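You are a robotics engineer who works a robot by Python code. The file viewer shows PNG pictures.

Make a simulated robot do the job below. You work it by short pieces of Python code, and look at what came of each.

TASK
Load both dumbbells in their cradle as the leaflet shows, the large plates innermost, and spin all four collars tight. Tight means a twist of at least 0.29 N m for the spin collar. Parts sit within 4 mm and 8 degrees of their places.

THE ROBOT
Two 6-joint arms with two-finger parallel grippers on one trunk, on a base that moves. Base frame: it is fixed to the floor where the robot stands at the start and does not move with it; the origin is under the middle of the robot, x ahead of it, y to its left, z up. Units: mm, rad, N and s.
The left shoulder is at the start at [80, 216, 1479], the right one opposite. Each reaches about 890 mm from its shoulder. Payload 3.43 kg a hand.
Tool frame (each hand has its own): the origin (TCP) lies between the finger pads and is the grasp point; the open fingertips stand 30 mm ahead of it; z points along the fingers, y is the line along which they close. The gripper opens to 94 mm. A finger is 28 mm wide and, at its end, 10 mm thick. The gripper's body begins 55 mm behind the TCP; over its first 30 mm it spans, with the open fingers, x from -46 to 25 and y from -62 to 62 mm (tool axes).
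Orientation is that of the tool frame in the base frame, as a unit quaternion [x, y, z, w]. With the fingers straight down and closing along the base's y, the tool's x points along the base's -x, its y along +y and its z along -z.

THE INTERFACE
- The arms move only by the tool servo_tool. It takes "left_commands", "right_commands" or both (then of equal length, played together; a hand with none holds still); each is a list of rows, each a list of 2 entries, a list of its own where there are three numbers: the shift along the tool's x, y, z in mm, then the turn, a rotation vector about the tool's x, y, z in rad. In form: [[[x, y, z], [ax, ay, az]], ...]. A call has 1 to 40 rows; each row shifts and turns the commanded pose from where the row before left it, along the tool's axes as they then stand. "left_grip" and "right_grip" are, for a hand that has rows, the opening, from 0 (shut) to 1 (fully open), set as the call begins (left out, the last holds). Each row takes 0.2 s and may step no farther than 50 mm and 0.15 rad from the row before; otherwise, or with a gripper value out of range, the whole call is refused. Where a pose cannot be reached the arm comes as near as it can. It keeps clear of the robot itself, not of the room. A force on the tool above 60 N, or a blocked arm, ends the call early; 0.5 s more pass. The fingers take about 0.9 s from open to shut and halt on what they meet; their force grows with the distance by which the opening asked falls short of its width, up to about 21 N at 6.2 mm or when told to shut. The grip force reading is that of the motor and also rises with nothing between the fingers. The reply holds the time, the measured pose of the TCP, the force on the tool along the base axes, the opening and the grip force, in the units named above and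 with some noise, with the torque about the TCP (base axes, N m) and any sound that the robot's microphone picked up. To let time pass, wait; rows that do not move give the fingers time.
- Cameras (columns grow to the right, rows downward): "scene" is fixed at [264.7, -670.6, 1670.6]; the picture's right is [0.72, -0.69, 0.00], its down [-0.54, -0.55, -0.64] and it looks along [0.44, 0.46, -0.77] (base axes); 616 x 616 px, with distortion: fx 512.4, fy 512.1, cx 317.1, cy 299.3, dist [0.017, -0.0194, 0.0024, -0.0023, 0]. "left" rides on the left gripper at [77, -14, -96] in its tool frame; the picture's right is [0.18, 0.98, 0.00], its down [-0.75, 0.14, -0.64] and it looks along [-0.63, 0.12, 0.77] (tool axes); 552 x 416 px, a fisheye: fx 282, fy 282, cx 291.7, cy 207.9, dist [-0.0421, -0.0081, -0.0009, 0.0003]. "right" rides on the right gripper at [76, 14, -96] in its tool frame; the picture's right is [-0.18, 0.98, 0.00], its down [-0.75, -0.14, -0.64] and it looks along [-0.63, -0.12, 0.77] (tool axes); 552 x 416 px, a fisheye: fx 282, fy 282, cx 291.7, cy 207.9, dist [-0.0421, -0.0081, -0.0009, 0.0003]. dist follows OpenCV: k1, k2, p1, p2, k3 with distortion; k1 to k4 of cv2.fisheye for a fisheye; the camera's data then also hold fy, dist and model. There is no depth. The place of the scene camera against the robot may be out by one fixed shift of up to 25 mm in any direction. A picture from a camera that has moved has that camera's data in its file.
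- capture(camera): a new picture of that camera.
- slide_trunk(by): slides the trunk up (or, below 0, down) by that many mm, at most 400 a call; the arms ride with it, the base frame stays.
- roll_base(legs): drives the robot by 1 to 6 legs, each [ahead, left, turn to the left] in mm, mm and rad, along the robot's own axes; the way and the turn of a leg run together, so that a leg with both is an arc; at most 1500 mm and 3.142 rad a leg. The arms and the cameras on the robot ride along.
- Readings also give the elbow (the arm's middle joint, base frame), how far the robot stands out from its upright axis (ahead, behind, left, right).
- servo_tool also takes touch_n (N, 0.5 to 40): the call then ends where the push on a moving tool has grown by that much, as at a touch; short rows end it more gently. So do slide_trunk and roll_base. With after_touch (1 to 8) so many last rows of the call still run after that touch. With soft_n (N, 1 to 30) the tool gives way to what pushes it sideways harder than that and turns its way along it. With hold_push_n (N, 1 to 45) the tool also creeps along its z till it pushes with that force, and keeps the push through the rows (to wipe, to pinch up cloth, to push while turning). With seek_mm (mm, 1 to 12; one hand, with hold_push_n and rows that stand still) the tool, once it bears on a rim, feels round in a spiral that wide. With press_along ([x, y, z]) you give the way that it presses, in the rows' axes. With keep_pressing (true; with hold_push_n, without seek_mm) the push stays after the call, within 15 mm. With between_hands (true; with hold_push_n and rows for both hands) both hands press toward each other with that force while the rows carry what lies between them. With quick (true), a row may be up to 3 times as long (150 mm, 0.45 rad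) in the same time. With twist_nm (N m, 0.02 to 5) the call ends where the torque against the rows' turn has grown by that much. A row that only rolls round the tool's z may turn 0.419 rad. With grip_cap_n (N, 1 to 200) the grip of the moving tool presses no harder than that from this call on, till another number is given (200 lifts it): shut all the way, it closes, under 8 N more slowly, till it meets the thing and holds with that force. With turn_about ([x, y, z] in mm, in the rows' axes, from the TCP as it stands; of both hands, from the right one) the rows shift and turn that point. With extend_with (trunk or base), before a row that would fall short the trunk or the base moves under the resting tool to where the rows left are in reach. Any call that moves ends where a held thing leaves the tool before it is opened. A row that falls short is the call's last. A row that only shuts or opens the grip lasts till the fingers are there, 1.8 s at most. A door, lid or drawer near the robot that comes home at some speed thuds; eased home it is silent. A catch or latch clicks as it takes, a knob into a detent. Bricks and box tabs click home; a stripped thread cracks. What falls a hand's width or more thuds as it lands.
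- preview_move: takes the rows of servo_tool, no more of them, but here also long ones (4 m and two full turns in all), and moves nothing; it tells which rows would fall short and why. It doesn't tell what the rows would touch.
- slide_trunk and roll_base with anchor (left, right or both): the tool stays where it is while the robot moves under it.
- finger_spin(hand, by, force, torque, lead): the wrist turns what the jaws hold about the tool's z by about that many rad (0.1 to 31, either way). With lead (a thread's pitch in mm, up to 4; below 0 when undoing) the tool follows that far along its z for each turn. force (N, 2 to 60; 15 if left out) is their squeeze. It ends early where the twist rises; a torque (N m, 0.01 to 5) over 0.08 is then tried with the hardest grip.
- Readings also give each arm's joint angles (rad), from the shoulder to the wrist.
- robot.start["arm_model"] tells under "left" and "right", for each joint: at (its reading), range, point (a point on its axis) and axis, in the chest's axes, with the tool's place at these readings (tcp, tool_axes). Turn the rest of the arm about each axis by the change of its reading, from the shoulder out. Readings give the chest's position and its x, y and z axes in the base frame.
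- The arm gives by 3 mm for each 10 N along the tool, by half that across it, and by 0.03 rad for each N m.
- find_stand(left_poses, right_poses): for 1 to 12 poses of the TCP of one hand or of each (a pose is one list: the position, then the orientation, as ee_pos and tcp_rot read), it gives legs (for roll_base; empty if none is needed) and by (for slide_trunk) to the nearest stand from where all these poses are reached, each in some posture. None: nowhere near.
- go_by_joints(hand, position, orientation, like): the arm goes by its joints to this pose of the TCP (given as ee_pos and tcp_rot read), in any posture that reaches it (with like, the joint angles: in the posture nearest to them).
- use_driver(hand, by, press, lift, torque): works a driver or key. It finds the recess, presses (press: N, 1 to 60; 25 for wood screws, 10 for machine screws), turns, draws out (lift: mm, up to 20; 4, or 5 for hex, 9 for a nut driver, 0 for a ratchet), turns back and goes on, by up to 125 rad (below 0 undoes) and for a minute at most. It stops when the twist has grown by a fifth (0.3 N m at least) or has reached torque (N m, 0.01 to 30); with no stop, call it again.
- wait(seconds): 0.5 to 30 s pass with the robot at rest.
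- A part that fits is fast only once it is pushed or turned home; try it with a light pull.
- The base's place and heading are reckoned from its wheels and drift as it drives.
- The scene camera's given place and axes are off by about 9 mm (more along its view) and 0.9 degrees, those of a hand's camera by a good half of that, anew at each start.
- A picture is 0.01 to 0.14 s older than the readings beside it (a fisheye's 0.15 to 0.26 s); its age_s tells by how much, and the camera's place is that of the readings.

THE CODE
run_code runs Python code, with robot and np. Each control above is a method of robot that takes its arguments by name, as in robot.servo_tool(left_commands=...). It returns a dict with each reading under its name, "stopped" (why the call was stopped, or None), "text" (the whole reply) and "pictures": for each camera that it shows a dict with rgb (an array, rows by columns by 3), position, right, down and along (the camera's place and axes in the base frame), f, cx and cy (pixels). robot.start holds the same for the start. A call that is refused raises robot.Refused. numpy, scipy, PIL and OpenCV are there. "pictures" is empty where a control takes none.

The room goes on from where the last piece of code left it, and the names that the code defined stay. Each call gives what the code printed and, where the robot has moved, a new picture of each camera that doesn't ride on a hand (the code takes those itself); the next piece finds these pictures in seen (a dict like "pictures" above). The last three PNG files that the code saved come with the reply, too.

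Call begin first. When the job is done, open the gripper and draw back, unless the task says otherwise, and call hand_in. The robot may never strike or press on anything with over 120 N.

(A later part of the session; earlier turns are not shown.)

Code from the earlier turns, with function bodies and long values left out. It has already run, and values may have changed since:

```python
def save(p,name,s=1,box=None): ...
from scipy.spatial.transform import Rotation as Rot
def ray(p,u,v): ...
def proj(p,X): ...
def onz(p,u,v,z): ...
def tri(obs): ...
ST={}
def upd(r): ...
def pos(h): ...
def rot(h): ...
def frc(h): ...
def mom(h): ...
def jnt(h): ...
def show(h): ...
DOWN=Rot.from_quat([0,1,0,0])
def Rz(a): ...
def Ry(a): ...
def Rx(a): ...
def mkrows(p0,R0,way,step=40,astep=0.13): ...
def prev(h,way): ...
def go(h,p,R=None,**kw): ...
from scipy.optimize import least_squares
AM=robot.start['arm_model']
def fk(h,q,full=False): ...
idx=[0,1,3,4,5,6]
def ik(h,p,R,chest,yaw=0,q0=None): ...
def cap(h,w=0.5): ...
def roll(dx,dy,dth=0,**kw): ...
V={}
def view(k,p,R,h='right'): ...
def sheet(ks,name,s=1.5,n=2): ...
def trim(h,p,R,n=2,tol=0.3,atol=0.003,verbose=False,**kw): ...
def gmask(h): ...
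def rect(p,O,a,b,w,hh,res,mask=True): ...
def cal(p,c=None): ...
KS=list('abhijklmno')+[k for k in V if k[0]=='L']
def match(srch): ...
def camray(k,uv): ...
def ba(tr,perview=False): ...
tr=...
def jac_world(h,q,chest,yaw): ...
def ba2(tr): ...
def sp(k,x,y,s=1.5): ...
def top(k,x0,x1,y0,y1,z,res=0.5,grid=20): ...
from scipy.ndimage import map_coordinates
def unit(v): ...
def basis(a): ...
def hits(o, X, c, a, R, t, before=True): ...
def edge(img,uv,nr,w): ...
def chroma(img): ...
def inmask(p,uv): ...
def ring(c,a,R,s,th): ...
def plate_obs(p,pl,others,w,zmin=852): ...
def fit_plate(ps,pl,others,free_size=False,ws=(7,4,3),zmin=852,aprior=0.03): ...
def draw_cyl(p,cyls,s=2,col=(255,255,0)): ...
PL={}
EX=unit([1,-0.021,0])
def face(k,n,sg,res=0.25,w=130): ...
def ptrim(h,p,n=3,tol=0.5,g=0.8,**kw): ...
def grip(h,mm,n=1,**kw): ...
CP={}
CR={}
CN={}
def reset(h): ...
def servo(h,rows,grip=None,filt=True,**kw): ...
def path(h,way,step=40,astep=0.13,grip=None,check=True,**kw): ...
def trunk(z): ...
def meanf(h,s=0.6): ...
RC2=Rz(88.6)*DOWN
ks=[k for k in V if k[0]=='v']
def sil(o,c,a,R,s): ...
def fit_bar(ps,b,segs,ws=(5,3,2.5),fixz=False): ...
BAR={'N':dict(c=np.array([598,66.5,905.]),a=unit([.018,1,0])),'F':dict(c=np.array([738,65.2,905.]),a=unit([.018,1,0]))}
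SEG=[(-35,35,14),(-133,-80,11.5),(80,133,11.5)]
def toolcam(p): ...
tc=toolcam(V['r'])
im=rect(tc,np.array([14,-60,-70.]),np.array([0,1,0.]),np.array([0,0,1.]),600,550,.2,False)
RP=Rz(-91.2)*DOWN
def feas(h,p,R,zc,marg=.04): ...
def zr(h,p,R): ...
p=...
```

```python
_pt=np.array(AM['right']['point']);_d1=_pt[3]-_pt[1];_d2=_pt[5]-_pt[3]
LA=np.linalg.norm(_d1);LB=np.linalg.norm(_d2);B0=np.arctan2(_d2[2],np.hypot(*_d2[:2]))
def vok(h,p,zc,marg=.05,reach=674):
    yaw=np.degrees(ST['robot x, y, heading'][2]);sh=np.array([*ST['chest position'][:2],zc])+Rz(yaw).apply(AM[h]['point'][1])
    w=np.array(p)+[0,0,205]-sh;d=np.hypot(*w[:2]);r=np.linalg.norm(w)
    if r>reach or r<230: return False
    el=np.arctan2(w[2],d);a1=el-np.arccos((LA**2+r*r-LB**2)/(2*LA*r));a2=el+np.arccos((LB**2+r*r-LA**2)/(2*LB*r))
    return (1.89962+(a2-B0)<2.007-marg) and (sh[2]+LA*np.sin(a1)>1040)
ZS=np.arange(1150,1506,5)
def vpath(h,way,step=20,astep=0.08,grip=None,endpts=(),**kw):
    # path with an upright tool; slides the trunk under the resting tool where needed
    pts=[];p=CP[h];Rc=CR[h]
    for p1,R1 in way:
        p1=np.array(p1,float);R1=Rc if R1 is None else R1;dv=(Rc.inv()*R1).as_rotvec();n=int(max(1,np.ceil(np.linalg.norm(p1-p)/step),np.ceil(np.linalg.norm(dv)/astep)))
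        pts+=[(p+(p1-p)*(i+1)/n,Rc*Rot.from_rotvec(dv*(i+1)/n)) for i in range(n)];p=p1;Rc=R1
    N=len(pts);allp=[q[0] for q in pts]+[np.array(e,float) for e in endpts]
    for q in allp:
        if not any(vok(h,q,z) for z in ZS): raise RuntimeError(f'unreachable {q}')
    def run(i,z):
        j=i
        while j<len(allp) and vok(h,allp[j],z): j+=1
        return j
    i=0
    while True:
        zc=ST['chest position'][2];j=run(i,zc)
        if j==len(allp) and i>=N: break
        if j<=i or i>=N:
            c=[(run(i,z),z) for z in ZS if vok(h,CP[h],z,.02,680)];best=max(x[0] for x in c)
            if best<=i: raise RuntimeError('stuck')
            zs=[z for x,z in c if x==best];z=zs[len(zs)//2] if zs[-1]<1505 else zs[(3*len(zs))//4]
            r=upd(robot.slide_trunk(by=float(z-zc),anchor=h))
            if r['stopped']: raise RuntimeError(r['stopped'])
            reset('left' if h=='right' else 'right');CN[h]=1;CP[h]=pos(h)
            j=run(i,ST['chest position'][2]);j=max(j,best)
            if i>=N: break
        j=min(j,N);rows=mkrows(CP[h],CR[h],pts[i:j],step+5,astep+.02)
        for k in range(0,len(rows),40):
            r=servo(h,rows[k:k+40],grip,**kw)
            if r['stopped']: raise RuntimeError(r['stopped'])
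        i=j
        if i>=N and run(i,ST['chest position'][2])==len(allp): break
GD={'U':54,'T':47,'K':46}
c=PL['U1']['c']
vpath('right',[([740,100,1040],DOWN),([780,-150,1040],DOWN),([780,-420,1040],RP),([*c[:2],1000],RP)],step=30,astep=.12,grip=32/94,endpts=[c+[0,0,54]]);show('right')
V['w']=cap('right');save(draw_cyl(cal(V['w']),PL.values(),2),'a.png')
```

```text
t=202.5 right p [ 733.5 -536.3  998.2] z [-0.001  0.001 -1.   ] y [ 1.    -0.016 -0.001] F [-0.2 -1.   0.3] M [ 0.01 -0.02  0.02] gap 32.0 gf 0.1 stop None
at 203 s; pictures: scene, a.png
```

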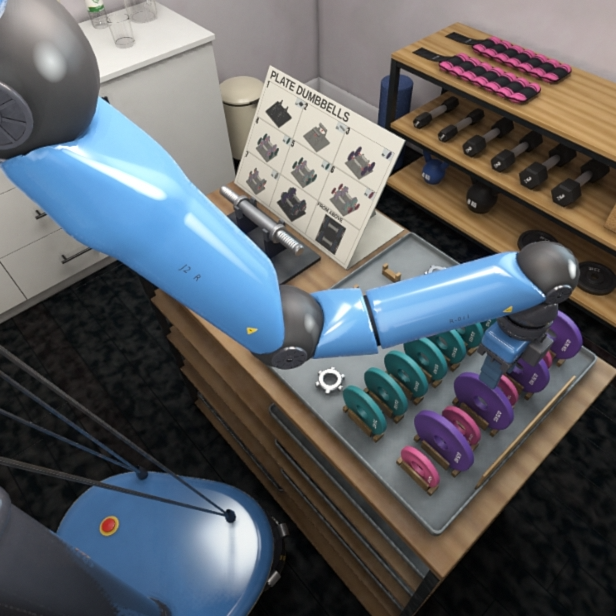

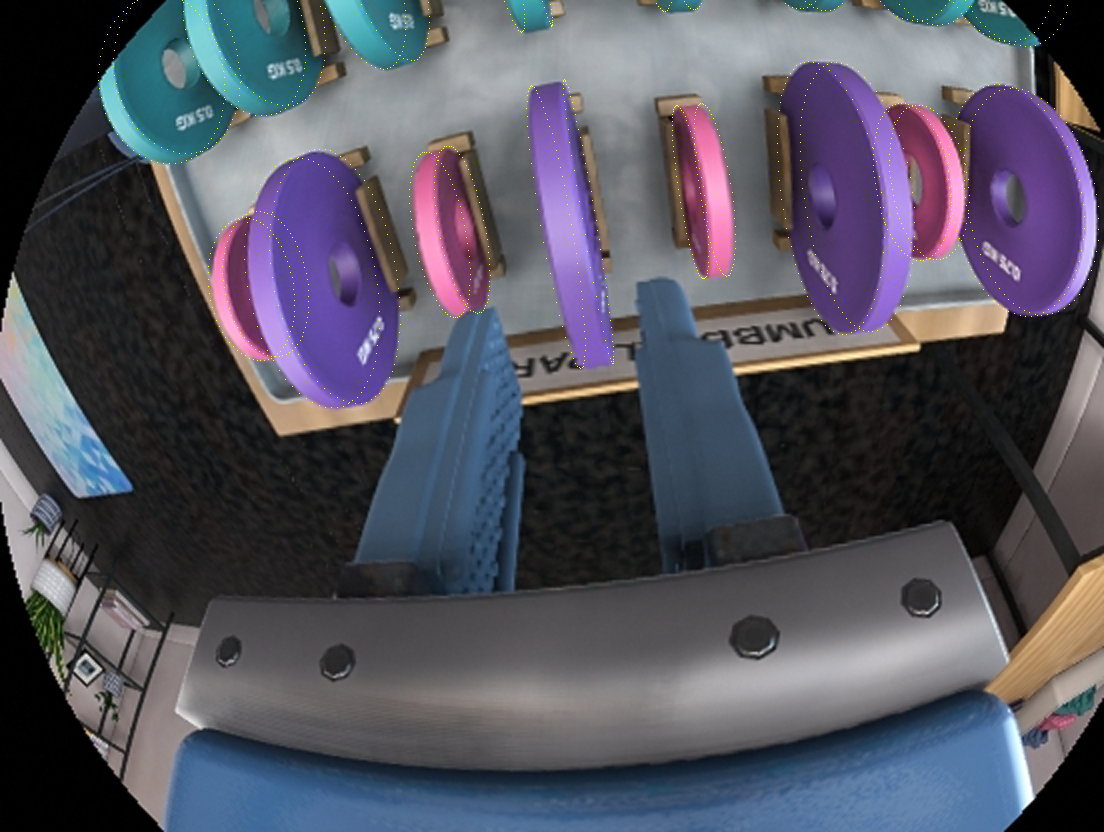

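```python
HOLD={}
def grab(n,dy=0):
    q=PL[n];g=GD[q['k']];t=q['c']+[0,dy,g]
    go('right',t+[0,0,25],RP,step=10,touch_n=5)
    if ST['stopped']: raise RuntimeError('touch')
    go('right',t,RP,step=5,touch_n=5)
    if ST['stopped']: raise RuntimeError('touch')
    grip('right',0);f=meanf('right');show('right')
    HOLD.clear();HOLD.update(n=n,k=q['k'],R=q['R'],t=q['t'],off=rot('right').inv().apply(q['c']-pos('right')));print('F',f,'off',HOLD['off'])
    HOLD['pic0']=cap('right',0)
    assert 7<ST['right_finger_gap']<15
    go('right',CP['right']+[0,0,36],RP,step=6);f=meanf('right');print('lifted F',f,mom('right'),ST['right_finger_gap'])
    HOLD['pic1']=cap('right',0)
def held_cyl(): return dict(k=HOLD['k'],c=np.array([HOLD['off'][0],0,HOLD['off'][2]]),a=np.array([0,1.,0]),R=HOLD['R'],t=HOLD['t'])
grab('U1')
save(np.hstack([draw_cyl(toolcam(HOLD[k]),[held_cyl()],3)[:900,500:1200] for k in('pic0','pic1')]),'a.png')
```

```text
t=207.9 right p [ 733.8 -536.4  934.6] z [ 0.003 -0.006 -1.   ] y [ 1.    -0.025  0.003] F [ 0.  -0.3  0.6] M [0.04 0.03 0.01] gap 15.7 gf 21.0 stop None
F [ 0.42 -0.04  0.19] off [ 1.141 -0.977 53.592]
Traceback (most recent call last):
  File "code35", line 16, in <module>
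    grab('U1')
    ~~~~^^^^^^
  File "code35", line 12, in grab
    assert 7<ST['right_finger_gap']<15
           ^^^^^^^^^^^^^^^^^^^^^^^^^^^
AssertionError
at 208 s; pictures: scene
```

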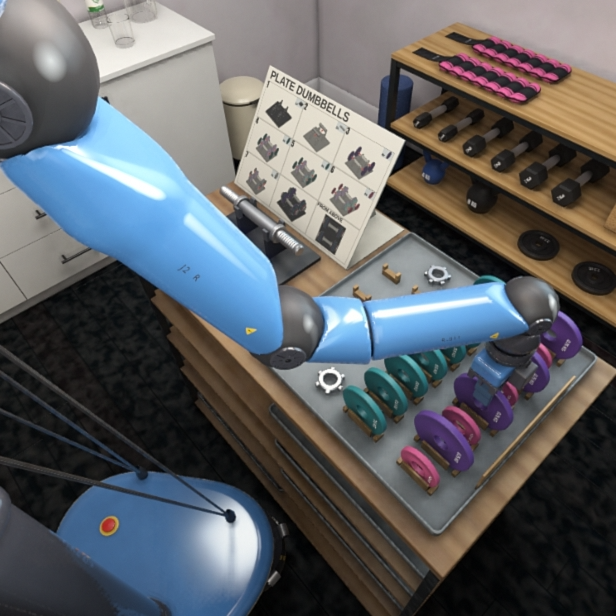

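```python
def held_cyl(): return dict(k=HOLD['k'],c=np.array([HOLD['off'][0],0,HOLD['off'][2]]),a=np.array([0,1.,0]),R=HOLD['R'],t=HOLD['t'])
save(draw_cyl(toolcam(HOLD['pic0']),[held_cyl()],3)[:950,400:1300],'a.png')
```

```text
at 208 s; pictures: a.png
```

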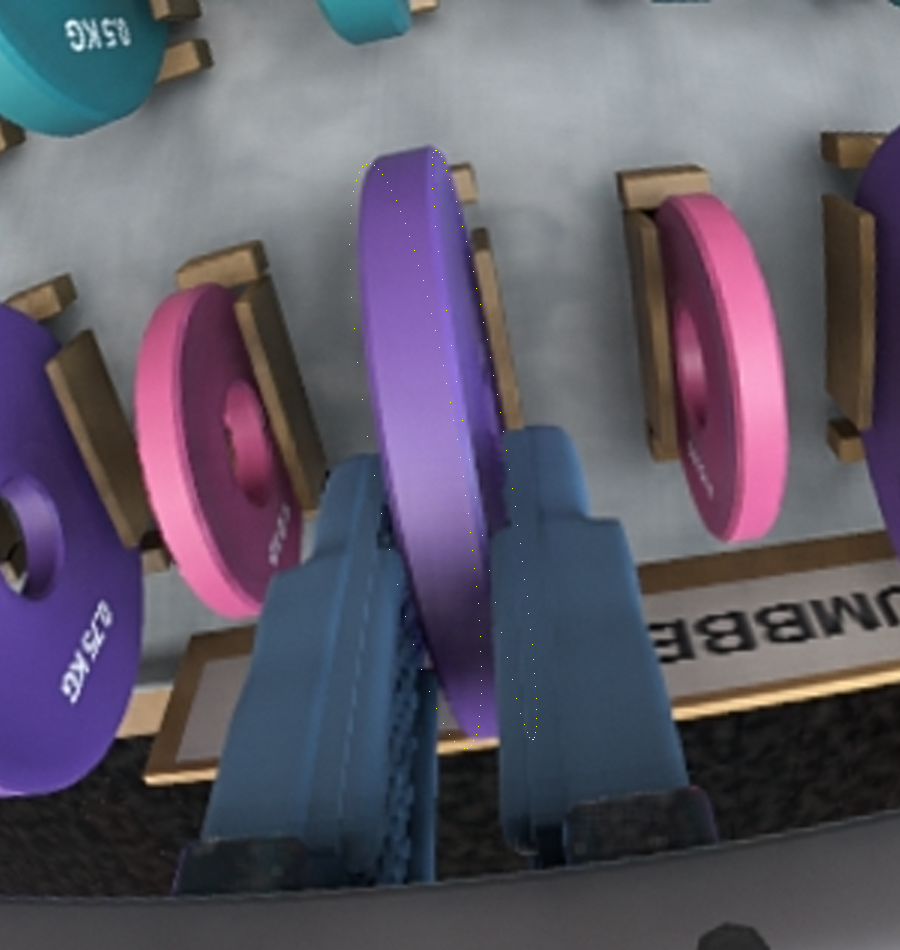

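```python
go('right',CP['right']+[0,0,36],RP,step=6);f=meanf('right');print('lifted F',f,mom('right'),ST['right_finger_gap']);show('right')
HOLD['pic1']=cap('right',0)
tc=toolcam(HOLD['pic1'])
im=rect(tc,np.array([14,-40,-20.]),np.array([0,1,0.]),np.array([0,0,1.]),400,500,.2,False)
for y in range(-40,40,5):
    for z in range(-20,80,10): im[int((z+20)*5):int((z+20)*5)+2,int((y+40)*5):int((y+40)*5)+2]=(255,255,0) if y and z else (255,0,0)
save(im,'b.png',2)
save(draw_cyl(tc,[held_cyl()],3)[:950,400:1300],'a.png')
```

```text
lifted F [-0.16  0.11 -7.3 ] [ 0.   -0.02  0.03] 15.7
t=210.7 right p [ 733.4 -535.9  970.1] z [ 0.001 -0.004 -1.   ] y [ 1.    -0.025  0.001] F [-0.1 -0.7 -6.9] M [ 0.   -0.02  0.03] gap 15.7 gf 20.2 stop None
at 211 s; pictures: scene, b.png, a.png
```

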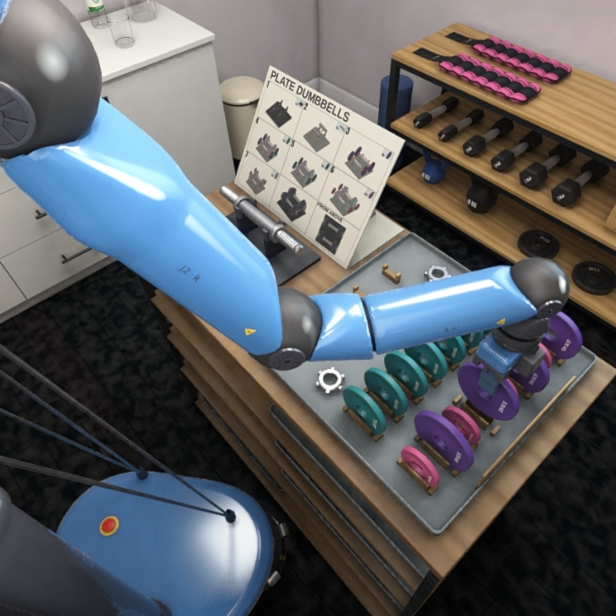

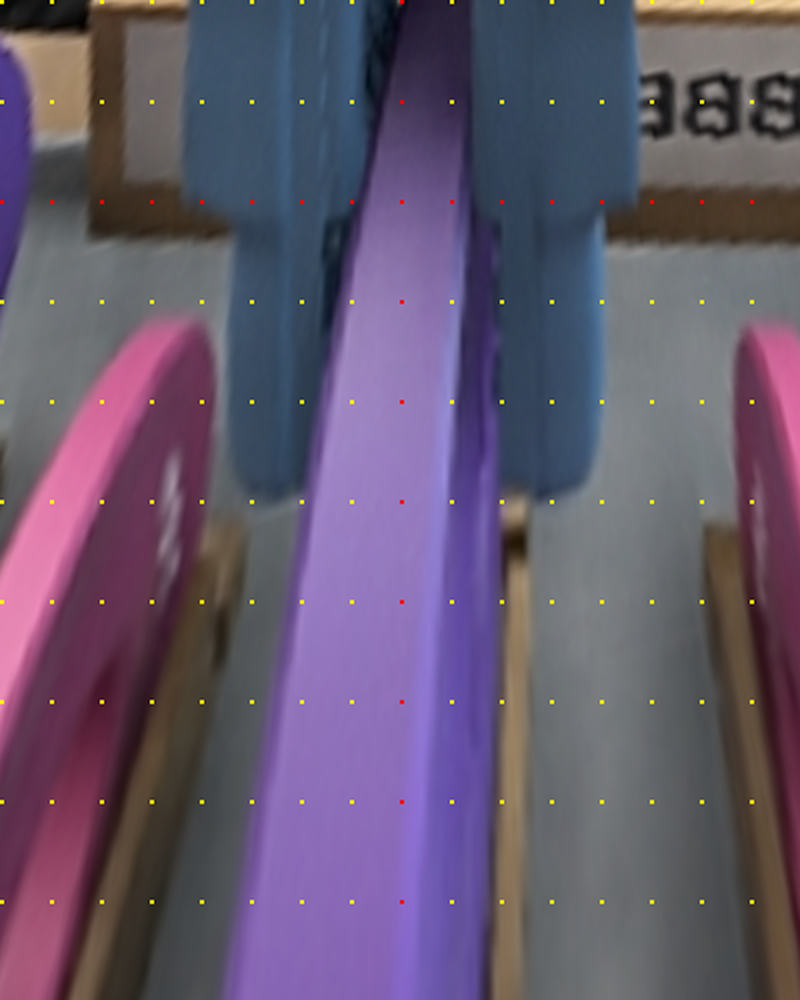

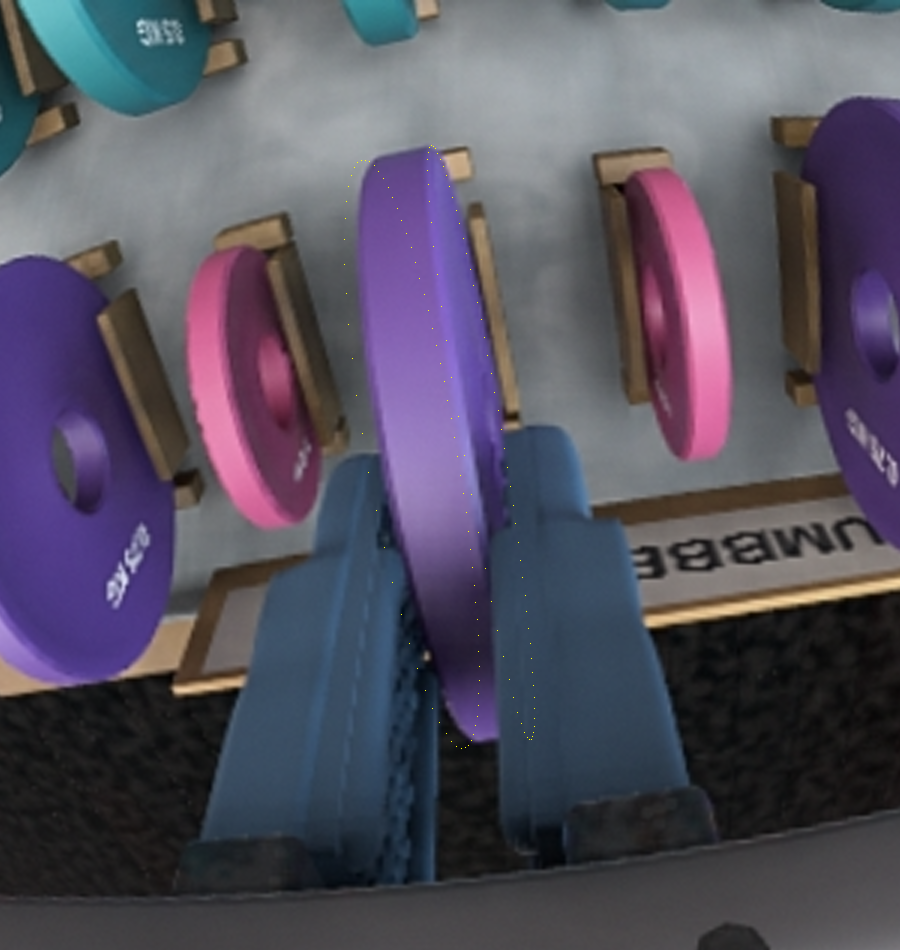

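```python
TC={}
for h in('left','right'):
    L_=[toolcam(V[k]) for k in V if V[k]['h']==h];t=dict(L_[0])
    for k in('position','right','down','along'): t[k]=np.mean([q[k] for q in L_],0)
    TC[h]=t;print(h,t['position'],np.std([q['position'] for q in L_],0),np.std([q['along'] for q in L_],0))
def toolcam(p):
    q=dict(TC[p['h']]);q['rgb']=p['rgb'];q.pop('chr',None);return q
HUE={'U':(125,148),'T':(80,98),'K':(155,178)}
def inhand(p,k,R):
    tc=toolcam(p);o=tc['position'];an=np.radians(np.arange(2,56,.05));res=[]
    c0=HOLD['off'][[0,2]]-o[[0,2]];d0=np.linalg.norm(c0);a0=np.arctan2(-c0[0],c0[1]);b0=np.arcsin(R/d0);Lg=np.sqrt(d0*d0-R*R)
    ch=chroma(p['rgb']);out=[]
    for sg in(-1,1):
        an=a0+sg*b0+np.radians(np.arange(-3,3,.02));es=[]
        for y in(-1.5,0,1.5):
            X=np.c_[o[0]-Lg*np.sin(an),np.full(len(an),y+1),o[2]+Lg*np.cos(an)];uv=proj(tc,X)
            pr=np.stack([map_coordinates(p['rgb'][...,c].astype(float),[uv[:,1],uv[:,0]],order=1) for c in range(3)],-1)
            s={'U':(pr[:,2]+.5*pr[:,0])/1.5-pr[:,1],'T':pr[:,1]-pr[:,0],'K':pr[:,0]-pr[:,1]}[k]
            g=-sg*(s[20:]-s[:-20]);w=np.clip(g-.6*g.max(),0,None)*(np.abs(np.arange(len(g))-g.argmax())<25);es.append((w*an[10:-10]).sum()/w.sum())
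        out.append(np.median(es))
    a=np.mean(out);b=(out[1]-out[0])/2;z=HOLD['off'][2]
    xx=o[0]-(z-o[2])*np.tan(a);d=R/np.sin(b)
    # x from the near tangent alone
    xn=o[0]-((z-o[2])*np.sin(out[0])+R)/np.cos(out[0])
    return dict(x_bis=round(xx,2),x_near=round(xn,2),free=np.round([o[0]-d*np.sin(a),o[2]+d*np.cos(a)],2),Rz=round((z-o[2])/np.cos(a)*np.sin(b),2))
for k in('pic0','pic1'): print(inhand(HOLD[k],'U',56))
def endinfo(e):
    b=BAR[e[0]];s=1 if e[1]=='+' else -1;a=b['a']*s
    return b['c'],a,Rz(-np.degrees(np.arctan2(b['a'][0],b['a'][1])))*DOWN
def tcp_at(e,s):
    c,a,R=endinfo(e);return c+a*s-R.apply([HOLD['off'][0],0,HOLD['off'][2]])+HOLD.get('cor',np.zeros(3))
c,a,RE=endinfo('N+');t=tcp_at('N+',137.5+8+12);print(t)
p=CP['right']
vpath('right',[([*p[:2],1040],RP),([780,-330,1040],RP),([780,-150,1040],DOWN),([730,60,1040],RE),([*t[:2],1040],RE),(t,RE)],endpts=[tcp_at('N+',78)]);show('right');print(meanf('right'))
V['x']=cap('right',0);print(inhand(V['x'],'U',56))
def barcyl(b): return [dict(c=b['c']+b['a']*s,a=b['a'],R=R,t=t) for s,R,t in[(104,12,33.5),(-104,12,33.5),(65,20,5),(-65,20,5)]]
save(draw_cyl(cal(V['x']),barcyl(BAR['N'])+barcyl(BAR['F']),2),'a.png')
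```

```text
left [ 73.191 -11.377 -95.353] [1.221 0.917 0.622] [0.001 0.001 0.001]
right [ 71.813  15.538 -87.942] [0.821 0.797 0.845] [0.001 0.001 0.001]
{'x_bis': np.float64(1.08), 'x_near': np.float64(0.22), 'free': array([-0.01, 55.77]), 'Rz': np.float64(55.15)}
{'x_bis': np.float64(0.99), 'x_near': np.float64(0.24), 'free': array([ 0.03, 55.52]), 'Rz': np.float64(55.25)}
[604.277 223.922 955.592]
t=224.2 right p [605.7 225.2 954.1] z [-0.    -0.002 -1.   ] y [ 0.026  1.    -0.002] F [ 0.3  0.4 -6.6] M [0.01 0.02 0.05] gap 15.7 gf 21.2 stop None
[-0.36 -0.08 -7.38]
{'x_bis': np.float64(1.18), 'x_near': np.float64(0.48), 'free': array([ 0.29, 55.38]), 'Rz': np.float64(55.3)}
at 225 s; pictures: scene, a.png
```

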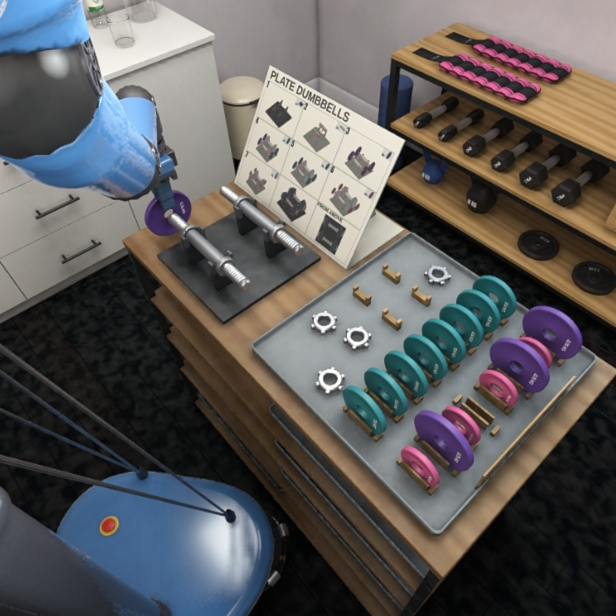

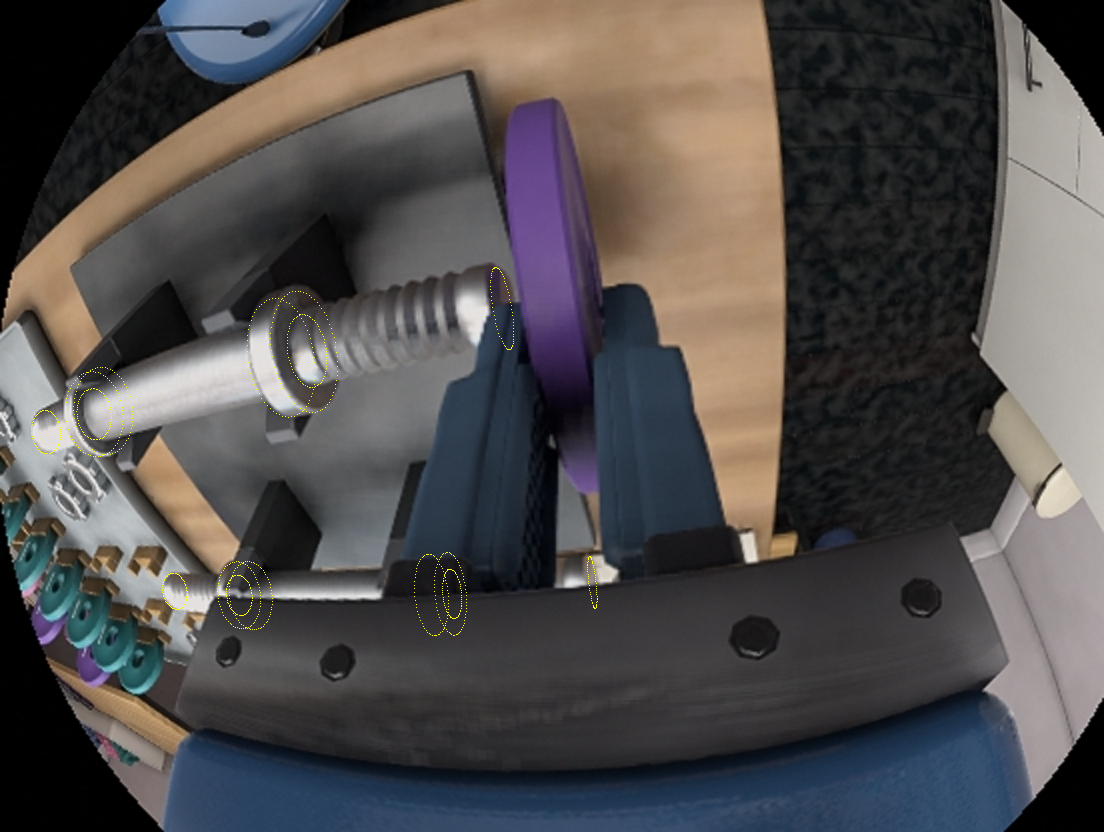

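```python
def rawtool(p):
    Ri=p['tR'].inv();return Ri.apply(np.array(p['position'])-p['tp']),Ri.apply(np.array([p['right'],p['down'],p['along']]))
NOM={}
for h in('left','right'):
    L_=[rawtool(V[k]) for k in V if V[k]['h']==h];NOM[h]=(np.mean([a for a,b in L_],0),np.mean([b for a,b in L_],0));print(NOM[h][0],np.std([a for a,b in L_],0))
print(np.array([rawtool(V[k])[0] for k in V if V[k]['h']=='right']).T)
def fromtcp(p):
    q=dict(p);a,b=NOM[p['h']];q['position']=p['tp']+p['tR'].apply(a);q['right'],q['down'],q['along']=p['tR'].apply(b);return q
V0=dict(V)
for k in KS: V[k]=fromtcp(V0[k])
xa,_,_=ba(tr)
V.update(V0)
for i in range(3):
    p=cap('right');print(p['position'],p['tp'],p['along'])
```

```text
[ 75.771 -13.345 -96.538] [1.223 0.919 0.622]
[ 76.525  14.417 -97.339] [0.836 0.836 0.839]
[[ 75.715  76.821  76.149  77.343  77.395  76.275  77.684  77.106  77.917  76.261  77.163  75.052  76.991  76.667  75.525  76.195  77.505  76.633
   76.155  75.386  76.858  75.449  74.958  75.738  75.294  76.017  76.725  76.489  77.9    76.504  77.167  77.761]
 [ 15.115  13.596  15.085  13.6    13.794  13.099  13.034  15.574  15.283  14.218  14.058  13.845  14.693  14.774  14.124  15.165  16.102  13.349
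   13.749  14.389  15.456  14.858  15.258  14.286  14.949  15.829  14.659  14.859  13.5    14.2    14.065  12.787]
 [-96.365 -98.222 -97.545 -96.569 -97.732 -97.537 -97.855 -97.162 -97.087 -96.373 -97.72  -97.746 -96.673 -99.592 -97.308 -97.173 -98.022 -96.822
  -98.095 -96.617 -99.19  -96.564 -96.254 -98.044 -96.173 -96.167 -96.428 -96.615 -97.6   -98.253 -97.512 -97.828]]
n 162 1118 rms 0.6989651656722979 med 0.5778427060906021
[ 0.707  1.692  2.346  0.001 -0.013  0.   ] [1.802 0.235 9.824 0.016 0.007 0.003] [ 0.006 -0.006  2.934]
{'a': (21, 0.59), 'b': (3, 0.92), 'h': (22, 0.96), 'i': (83, 0.29), 'j': (91, 0.74), 'k': (37, 0.48), 'l': (35, 0.59), 'm': (66, 0.51), 'n': (117, 0.62), 'o': (103, 0.78), 'L5': (52, 0.33), 'L6': (108, 1.19), 'L7': (125, 0.54), 'L8': (61, 0.45), 'L9': (62, 0.34), 'L10': (5, 0.43), 'L11': (41, 0.45), 'L12': (86, 0.58)}
[ 527.9  239.8 1051.8] [605.3 224.8 954.1] [ 0.628 -0.132 -0.767]
[ 527.9  239.8 1051.8] [605.3 224.8 954.1] [ 0.628 -0.131 -0.767]
[ 528.   239.8 1051.8] [605.3 224.9 954.1] [ 0.628 -0.131 -0.767]
at 226 s; pictures: scene
```

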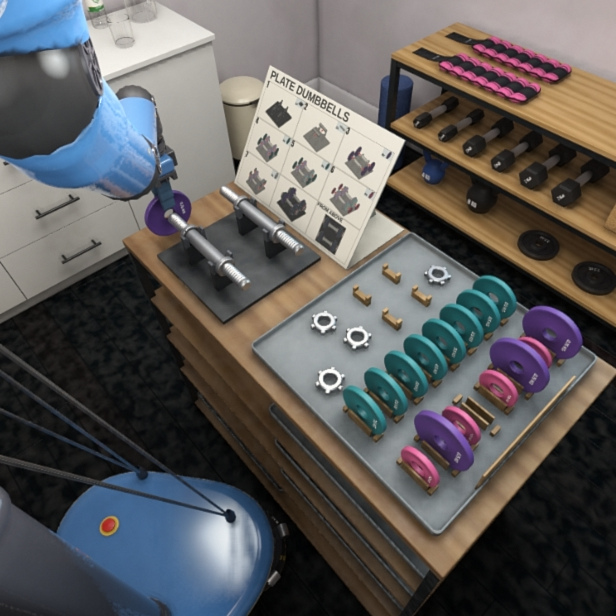

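```python
def blend(p,w=.5):
    q=fromtcp(p)
    for k in('position','right','down','along'): q[k]=w*np.array(q[k])+(1-w)*np.array(p[k])
    return q
for k in KS: V[k]=blend(V0[k])
xb,_,_=ba(tr)
V.update(V0)
def s_now(e):
    c,a,R=endinfo(e);X=pos('right')+rot('right').apply([HOLD['off'][0],0,HOLD['off'][2]]);d=X-c;s=d@a;return round(s,1),(d-s*a)[[0,2]].round(1)
print(s_now('N+'))
r=go('right',tcp_at('N+',125),RE,step=1.5,touch_n=3);print(s_now('N+'),meanf('right'),mom('right'))
V['x2']=cap('right',0);save(V['x2'],'a.png',2)
```

```text
n 162 1118 rms 0.5475875173909868 med 0.45219145024476554
[ 1.42   1.463  2.744  0.    -0.015 -0.002] [ 2.204 -1.212  9.645  0.011  0.007  0.001] [ 0.003 -0.002  1.423]
{'a': (21, 0.31), 'b': (3, 0.91), 'h': (22, 0.48), 'i': (83, 0.21), 'j': (91, 0.81), 'k': (37, 0.29), 'l': (35, 0.4), 'm': (66, 0.46), 'n': (117, 0.46), 'o': (103, 0.8), 'L5': (52, 0.44), 'L6': (108, 0.5), 'L7': (125, 0.43), 'L8': (61, 0.36), 'L9': (62, 0.35), 'L10': (5, 0.46), 'L11': (41, 0.55), 'L12': (86, 0.37)}
(np.float64(158.4), array([ 1. , -1.5]))
STOPPED stopped in row 13 (right hand): the force on the tool changed by as much as was asked; the commanded pose now lies on the row's line, as far along as the tool got
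(np.float64(140.4), array([-0.7,  0.6])) [-0.16  1.51 -6.1 ] [-0.01 -0.01 -0.02]
at 230 s; pictures: scene, a.png
```

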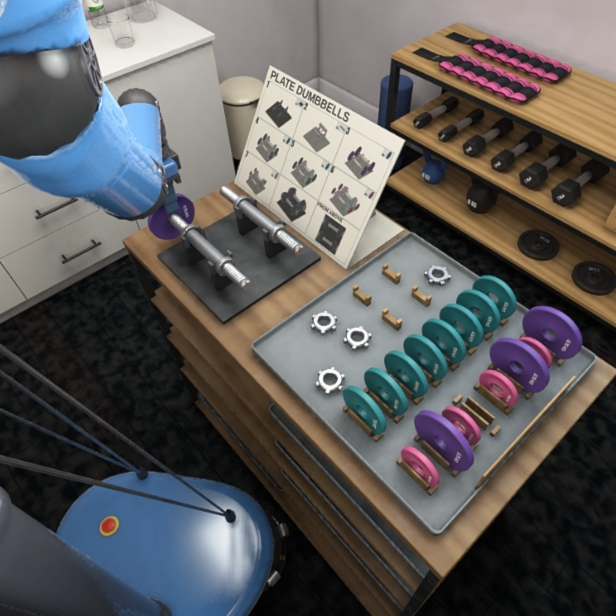

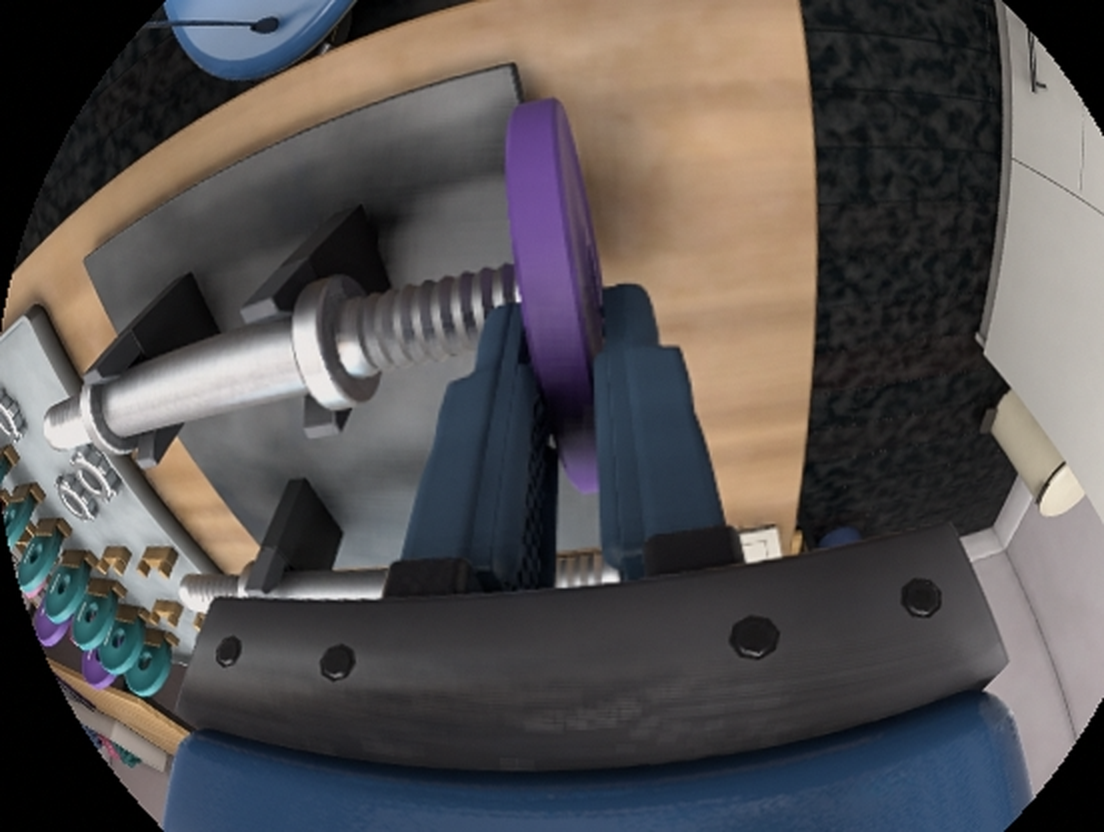

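```python
W={'U':7.35,'T':4.9,'K':2.45}
def feed(e,s_end,step=2.,fmax=7,nmax=40,verbose=True):
    c,a,R=endinfo(e)
    for i in range(nmax):
        f=meanf('right',0.5)+[0,0,W[HOLD['k']]];fa=f@a;fl=f-fa*a
        s,lat=s_now(e)
        if verbose: print(s,lat,'Fa %.1f'%fa,fl[[0,2]].round(1))
        if s<=s_end+.5: return True
        if fa>fmax: return False
        d=np.clip(fl*0.35,-1.2,1.2)*(np.abs(fl)>.6);HOLD['cor']=HOLD.get('cor',np.zeros(3))+d
        go('right',CP['right']+d-a*(step if fa<3 else step/3),R,check=False,filt=False)
    return False
CP['right']=(CP['right']+pos('right'))/2
print(feed('N+',120),HOLD['cor'])
```

```text
140.4 [-0.7  0.6] Fa 1.0 [-0.1  1.1]
139.3 [0.3 0.4] Fa 2.7 [-0.1  2.6]
136.2 [-0.4  1.4] Fa -0.4 [-0.8  1.2]
134.3 [0.4 1. ] Fa -0.0 [-0.6  0.4]
132.9 [-0.6  0.8] Fa -0.1 [-0.4  0.3]
131.5 [-0.3  1. ] Fa 0.4 [-0.1  1.8]
129.8 [0.2 1. ] Fa -0.1 [-1.   0.4]
127.8 [1.2 1.6] Fa -0.0 [0.  0.1]
125.7 [0.1 0.5] Fa -0.0 [ 0.3 -0. ]
124.8 [-0.5  1.8] Fa 0.2 [-0.6 -0.1]
120.9 [-0.3  1.4] Fa -0.0 [0.5 0.4]
119.1 [0.1 1.4] Fa 0.2 [ 0.3 -0.3]
True [-0.831  0.     2.359]
at 242 s; pictures: scene
```

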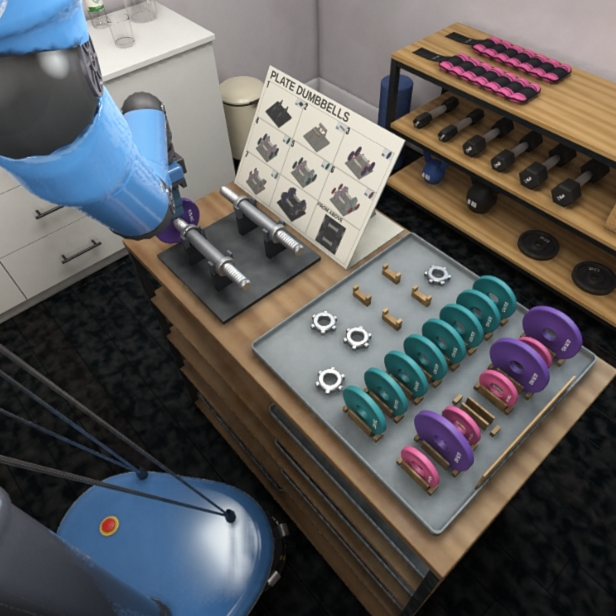

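```python
go('right',CP['right']+[0,0,.7],RE,check=False,filt=False)
print(feed('N+',86,step=4))
print(feed('N+',70,step=1.5,fmax=3))
V['x3']=cap('right',0);save(V['x3'],'a.png',2)
```

```text
119.1 [0.1 1.5] Fa -0.4 [0.1 0.1]
114.9 [-0.2  2.3] Fa -0.1 [ 0.4 -0.3]
111.4 [0.7 2.2] Fa 0.5 [0.1 0.1]
107.2 [1.1 2.3] Fa -0.0 [-0.1 -0.1]
103.3 [-0.6  1.9] Fa 0.2 [-0.1  0.5]
101.0 [0.  2.3] Fa -0.0 [-0.1 -0.2]
96.1 [2.  2.8] Fa 0.0 [-0.4  0.2]
91.7 [0.3 1.5] Fa 0.2 [-0.3 -0.1]
88.0 [-0.4  2.3] Fa 0.2 [ 0.4 -0.2]
84.0 [-1.   1.7] Fa -0.0 [ 0.2 -0.1]
True
84.0 [-1.   1.8] Fa -0.0 [-0.1 -0.3]
81.8 [-1.5  2.4] Fa 0.0 [-0.1  0. ]
82.1 [0.5 2.4] Fa 0.3 [-0.3 -0. ]
79.4 [-0.9  2.1] Fa -0.3 [-0.2 -0.3]
77.5 [-1.6  2.1] Fa -0.1 [0.3 0.1]
76.2 [-1.   1.9] Fa 1.0 [0.1 0. ]
76.2 [-1.   1.9] Fa 3.3 [0.2 0. ]
False
at 259 s; pictures: scene, a.png
```

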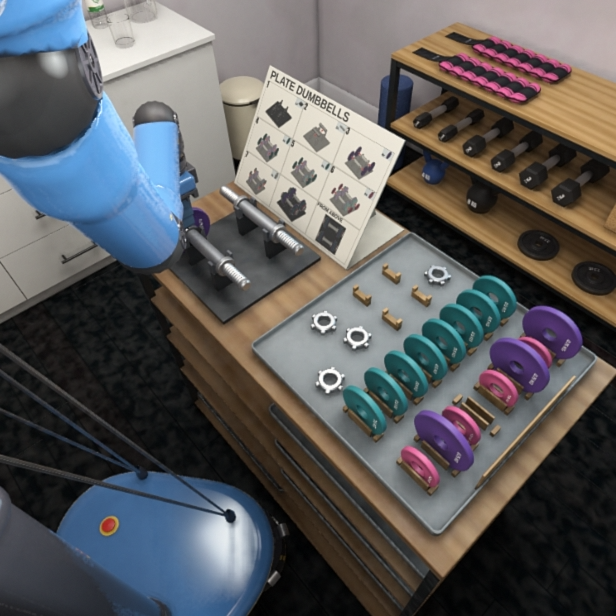

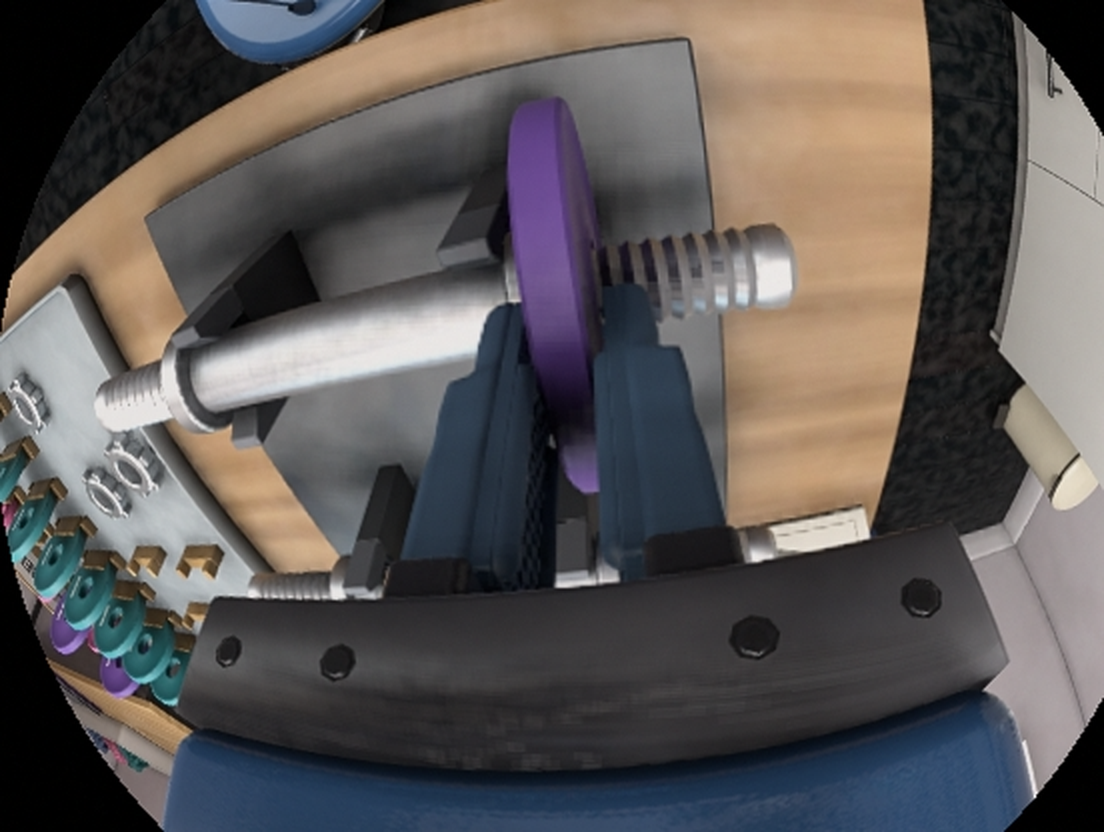

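```python
def settle(e):
    c,a,R=endinfo(e)
    for i in range(6):
        f=meanf('right',0.5)
        if f[2]>-0.45*W[HOLD['k']]: break
        go('right',CP['right']+[0,0,-1],R,check=False,filt=False)
    print('settled',s_now(e),f)
settle('N+')
grip('right',26);show('right')
go('right',CP['right']+[0,0,50],RE,step=8,touch_n=4);show('right')
V['x4']=cap('right');save(V['x4'],'a.png',2)
```

```text
settled (np.float64(75.7), array([-0.9,  0.4])) [-0.72  2.31 -2.53]
t=264.5 right p [601.4 140.8 957.2] z [-0.002 -0.002 -1.   ] y [ 0.024  1.    -0.002] F [ 0.  -0.2  0.8] M [0.   0.   0.02] gap 25.8 gf 0.2 stop None
t=267.0 right p [ 601.7  140.4 1004. ] z [-0.002  0.    -1.   ] y [ 0.024  1.    -0.   ] F [-0.4 -0.7 -0.1] M [ 0.02  0.01 -0.02] gap 25.8 gf 0.2 stop None
at 267 s; pictures: scene, a.png
```

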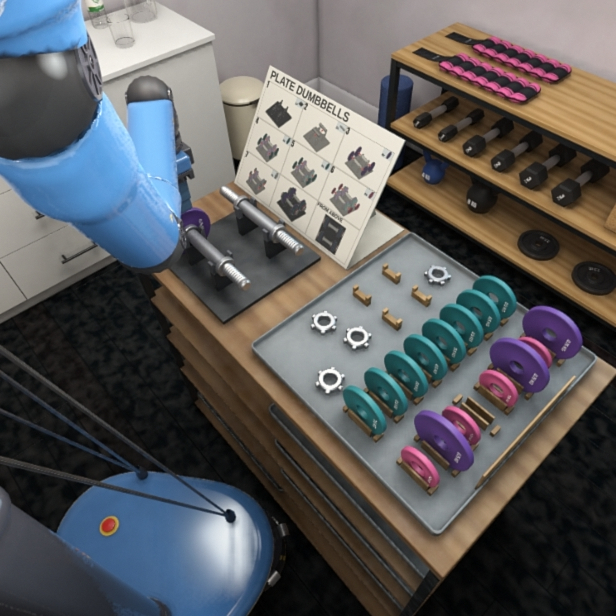

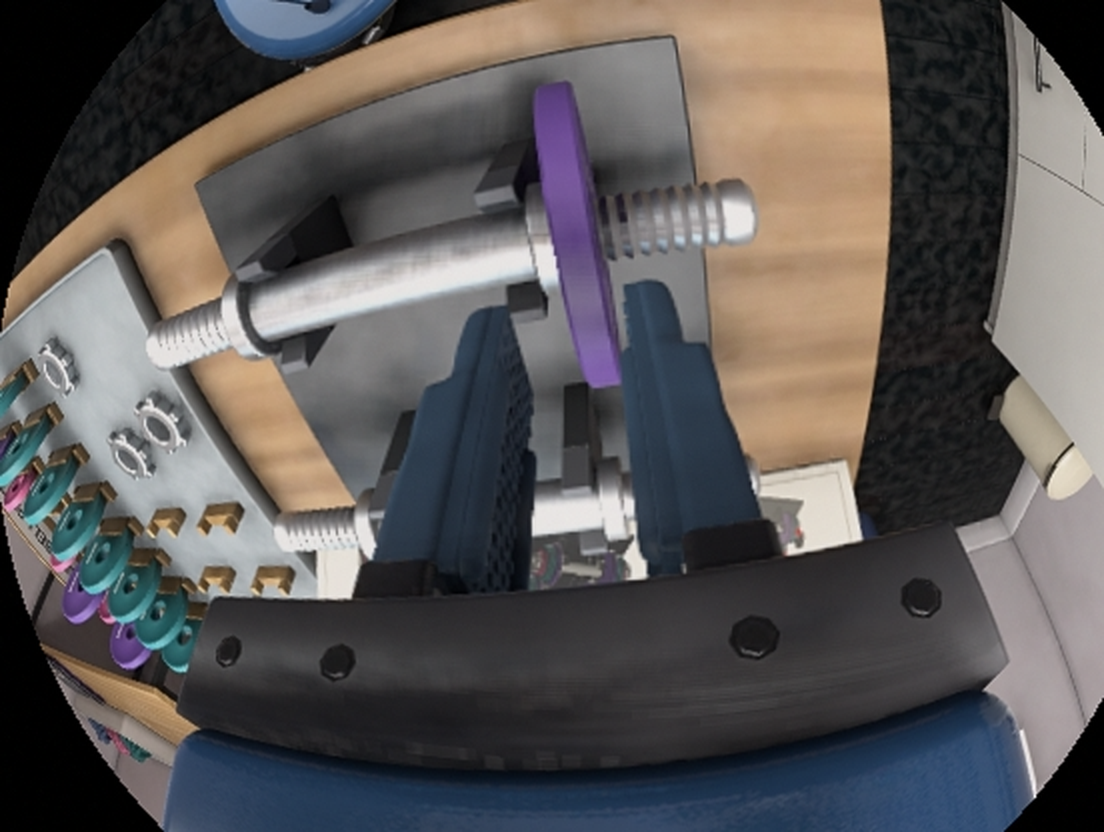

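```python
def grab(n,dy=0):
    q=PL[n];g=GD[q['k']];t=q['c']+[0,dy,g]
    go('right',t+[0,0,25],RP,step=10,touch_n=5)
    if ST['stopped']: raise RuntimeError('touch')
    go('right',t,RP,step=5,touch_n=5)
    if ST['stopped']: raise RuntimeError('touch')
    grip('right',0);f=meanf('right');show('right')
    HOLD.clear();HOLD.update(n=n,k=q['k'],R=q['R'],t=q['t'],off=rot('right').inv().apply(q['c']-(pos('right')+CP['right'])/2));print('F',f,'off',HOLD['off'])
    HOLD['pic0']=cap('right',0);HOLD['gap']=ST['right_finger_gap']
    assert 7<ST['right_finger_gap']<19
    go('right',CP['right']+[0,0,36],RP,step=6);f=meanf('right');print('lifted F',f,mom('right'),ST['right_finger_gap'])
    HOLD['pic1']=cap('right',0);HOLD['ih']=inhand(HOLD['pic1'],q['k'],q['R']);print(HOLD['ih'])
    assert abs(f[2]+W[q['k']])<1.5
def to_rack(n):
    q=PL[n];c=q['c'];p=CP['right'];g=GD[q['k']];way=[]
    zt=1010
    way.append(([*p[:2],max(p[2],1000)],None))
    if p[1]>40: way.append(([730,40,zt],DOWN))
    way+=[([780,-150,zt],DOWN),([780,-330,zt],RP),([*c[:2],1000],RP)]
    vpath('right',way,step=30,astep=.12,grip=32/94,endpts=[c+[0,0,g],c+[0,0,g+38]]);show('right')
    V['w']=cap('right')
to_rack('U3');print(ST['chest position'],ST['right_elbow'],pos('left'))
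save(draw_cyl(cal(blend(V['w'])),PL.values(),2),'a.png')
```

```text
t=283.3 right p [ 941.5 -541.5 1000.9] z [ 0.001 -0.001 -1.   ] y [ 1.    -0.017  0.001] F [ 0.  -0.5 -0.4] M [0.   0.02 0.  ] gap 31.8 gf 0.1 stop None
[136.3, -153.0, 1210.8] [656.3, -414.6, 1130.0] [330.1 519.3 747. ]
at 284 s; pictures: scene, a.png
```

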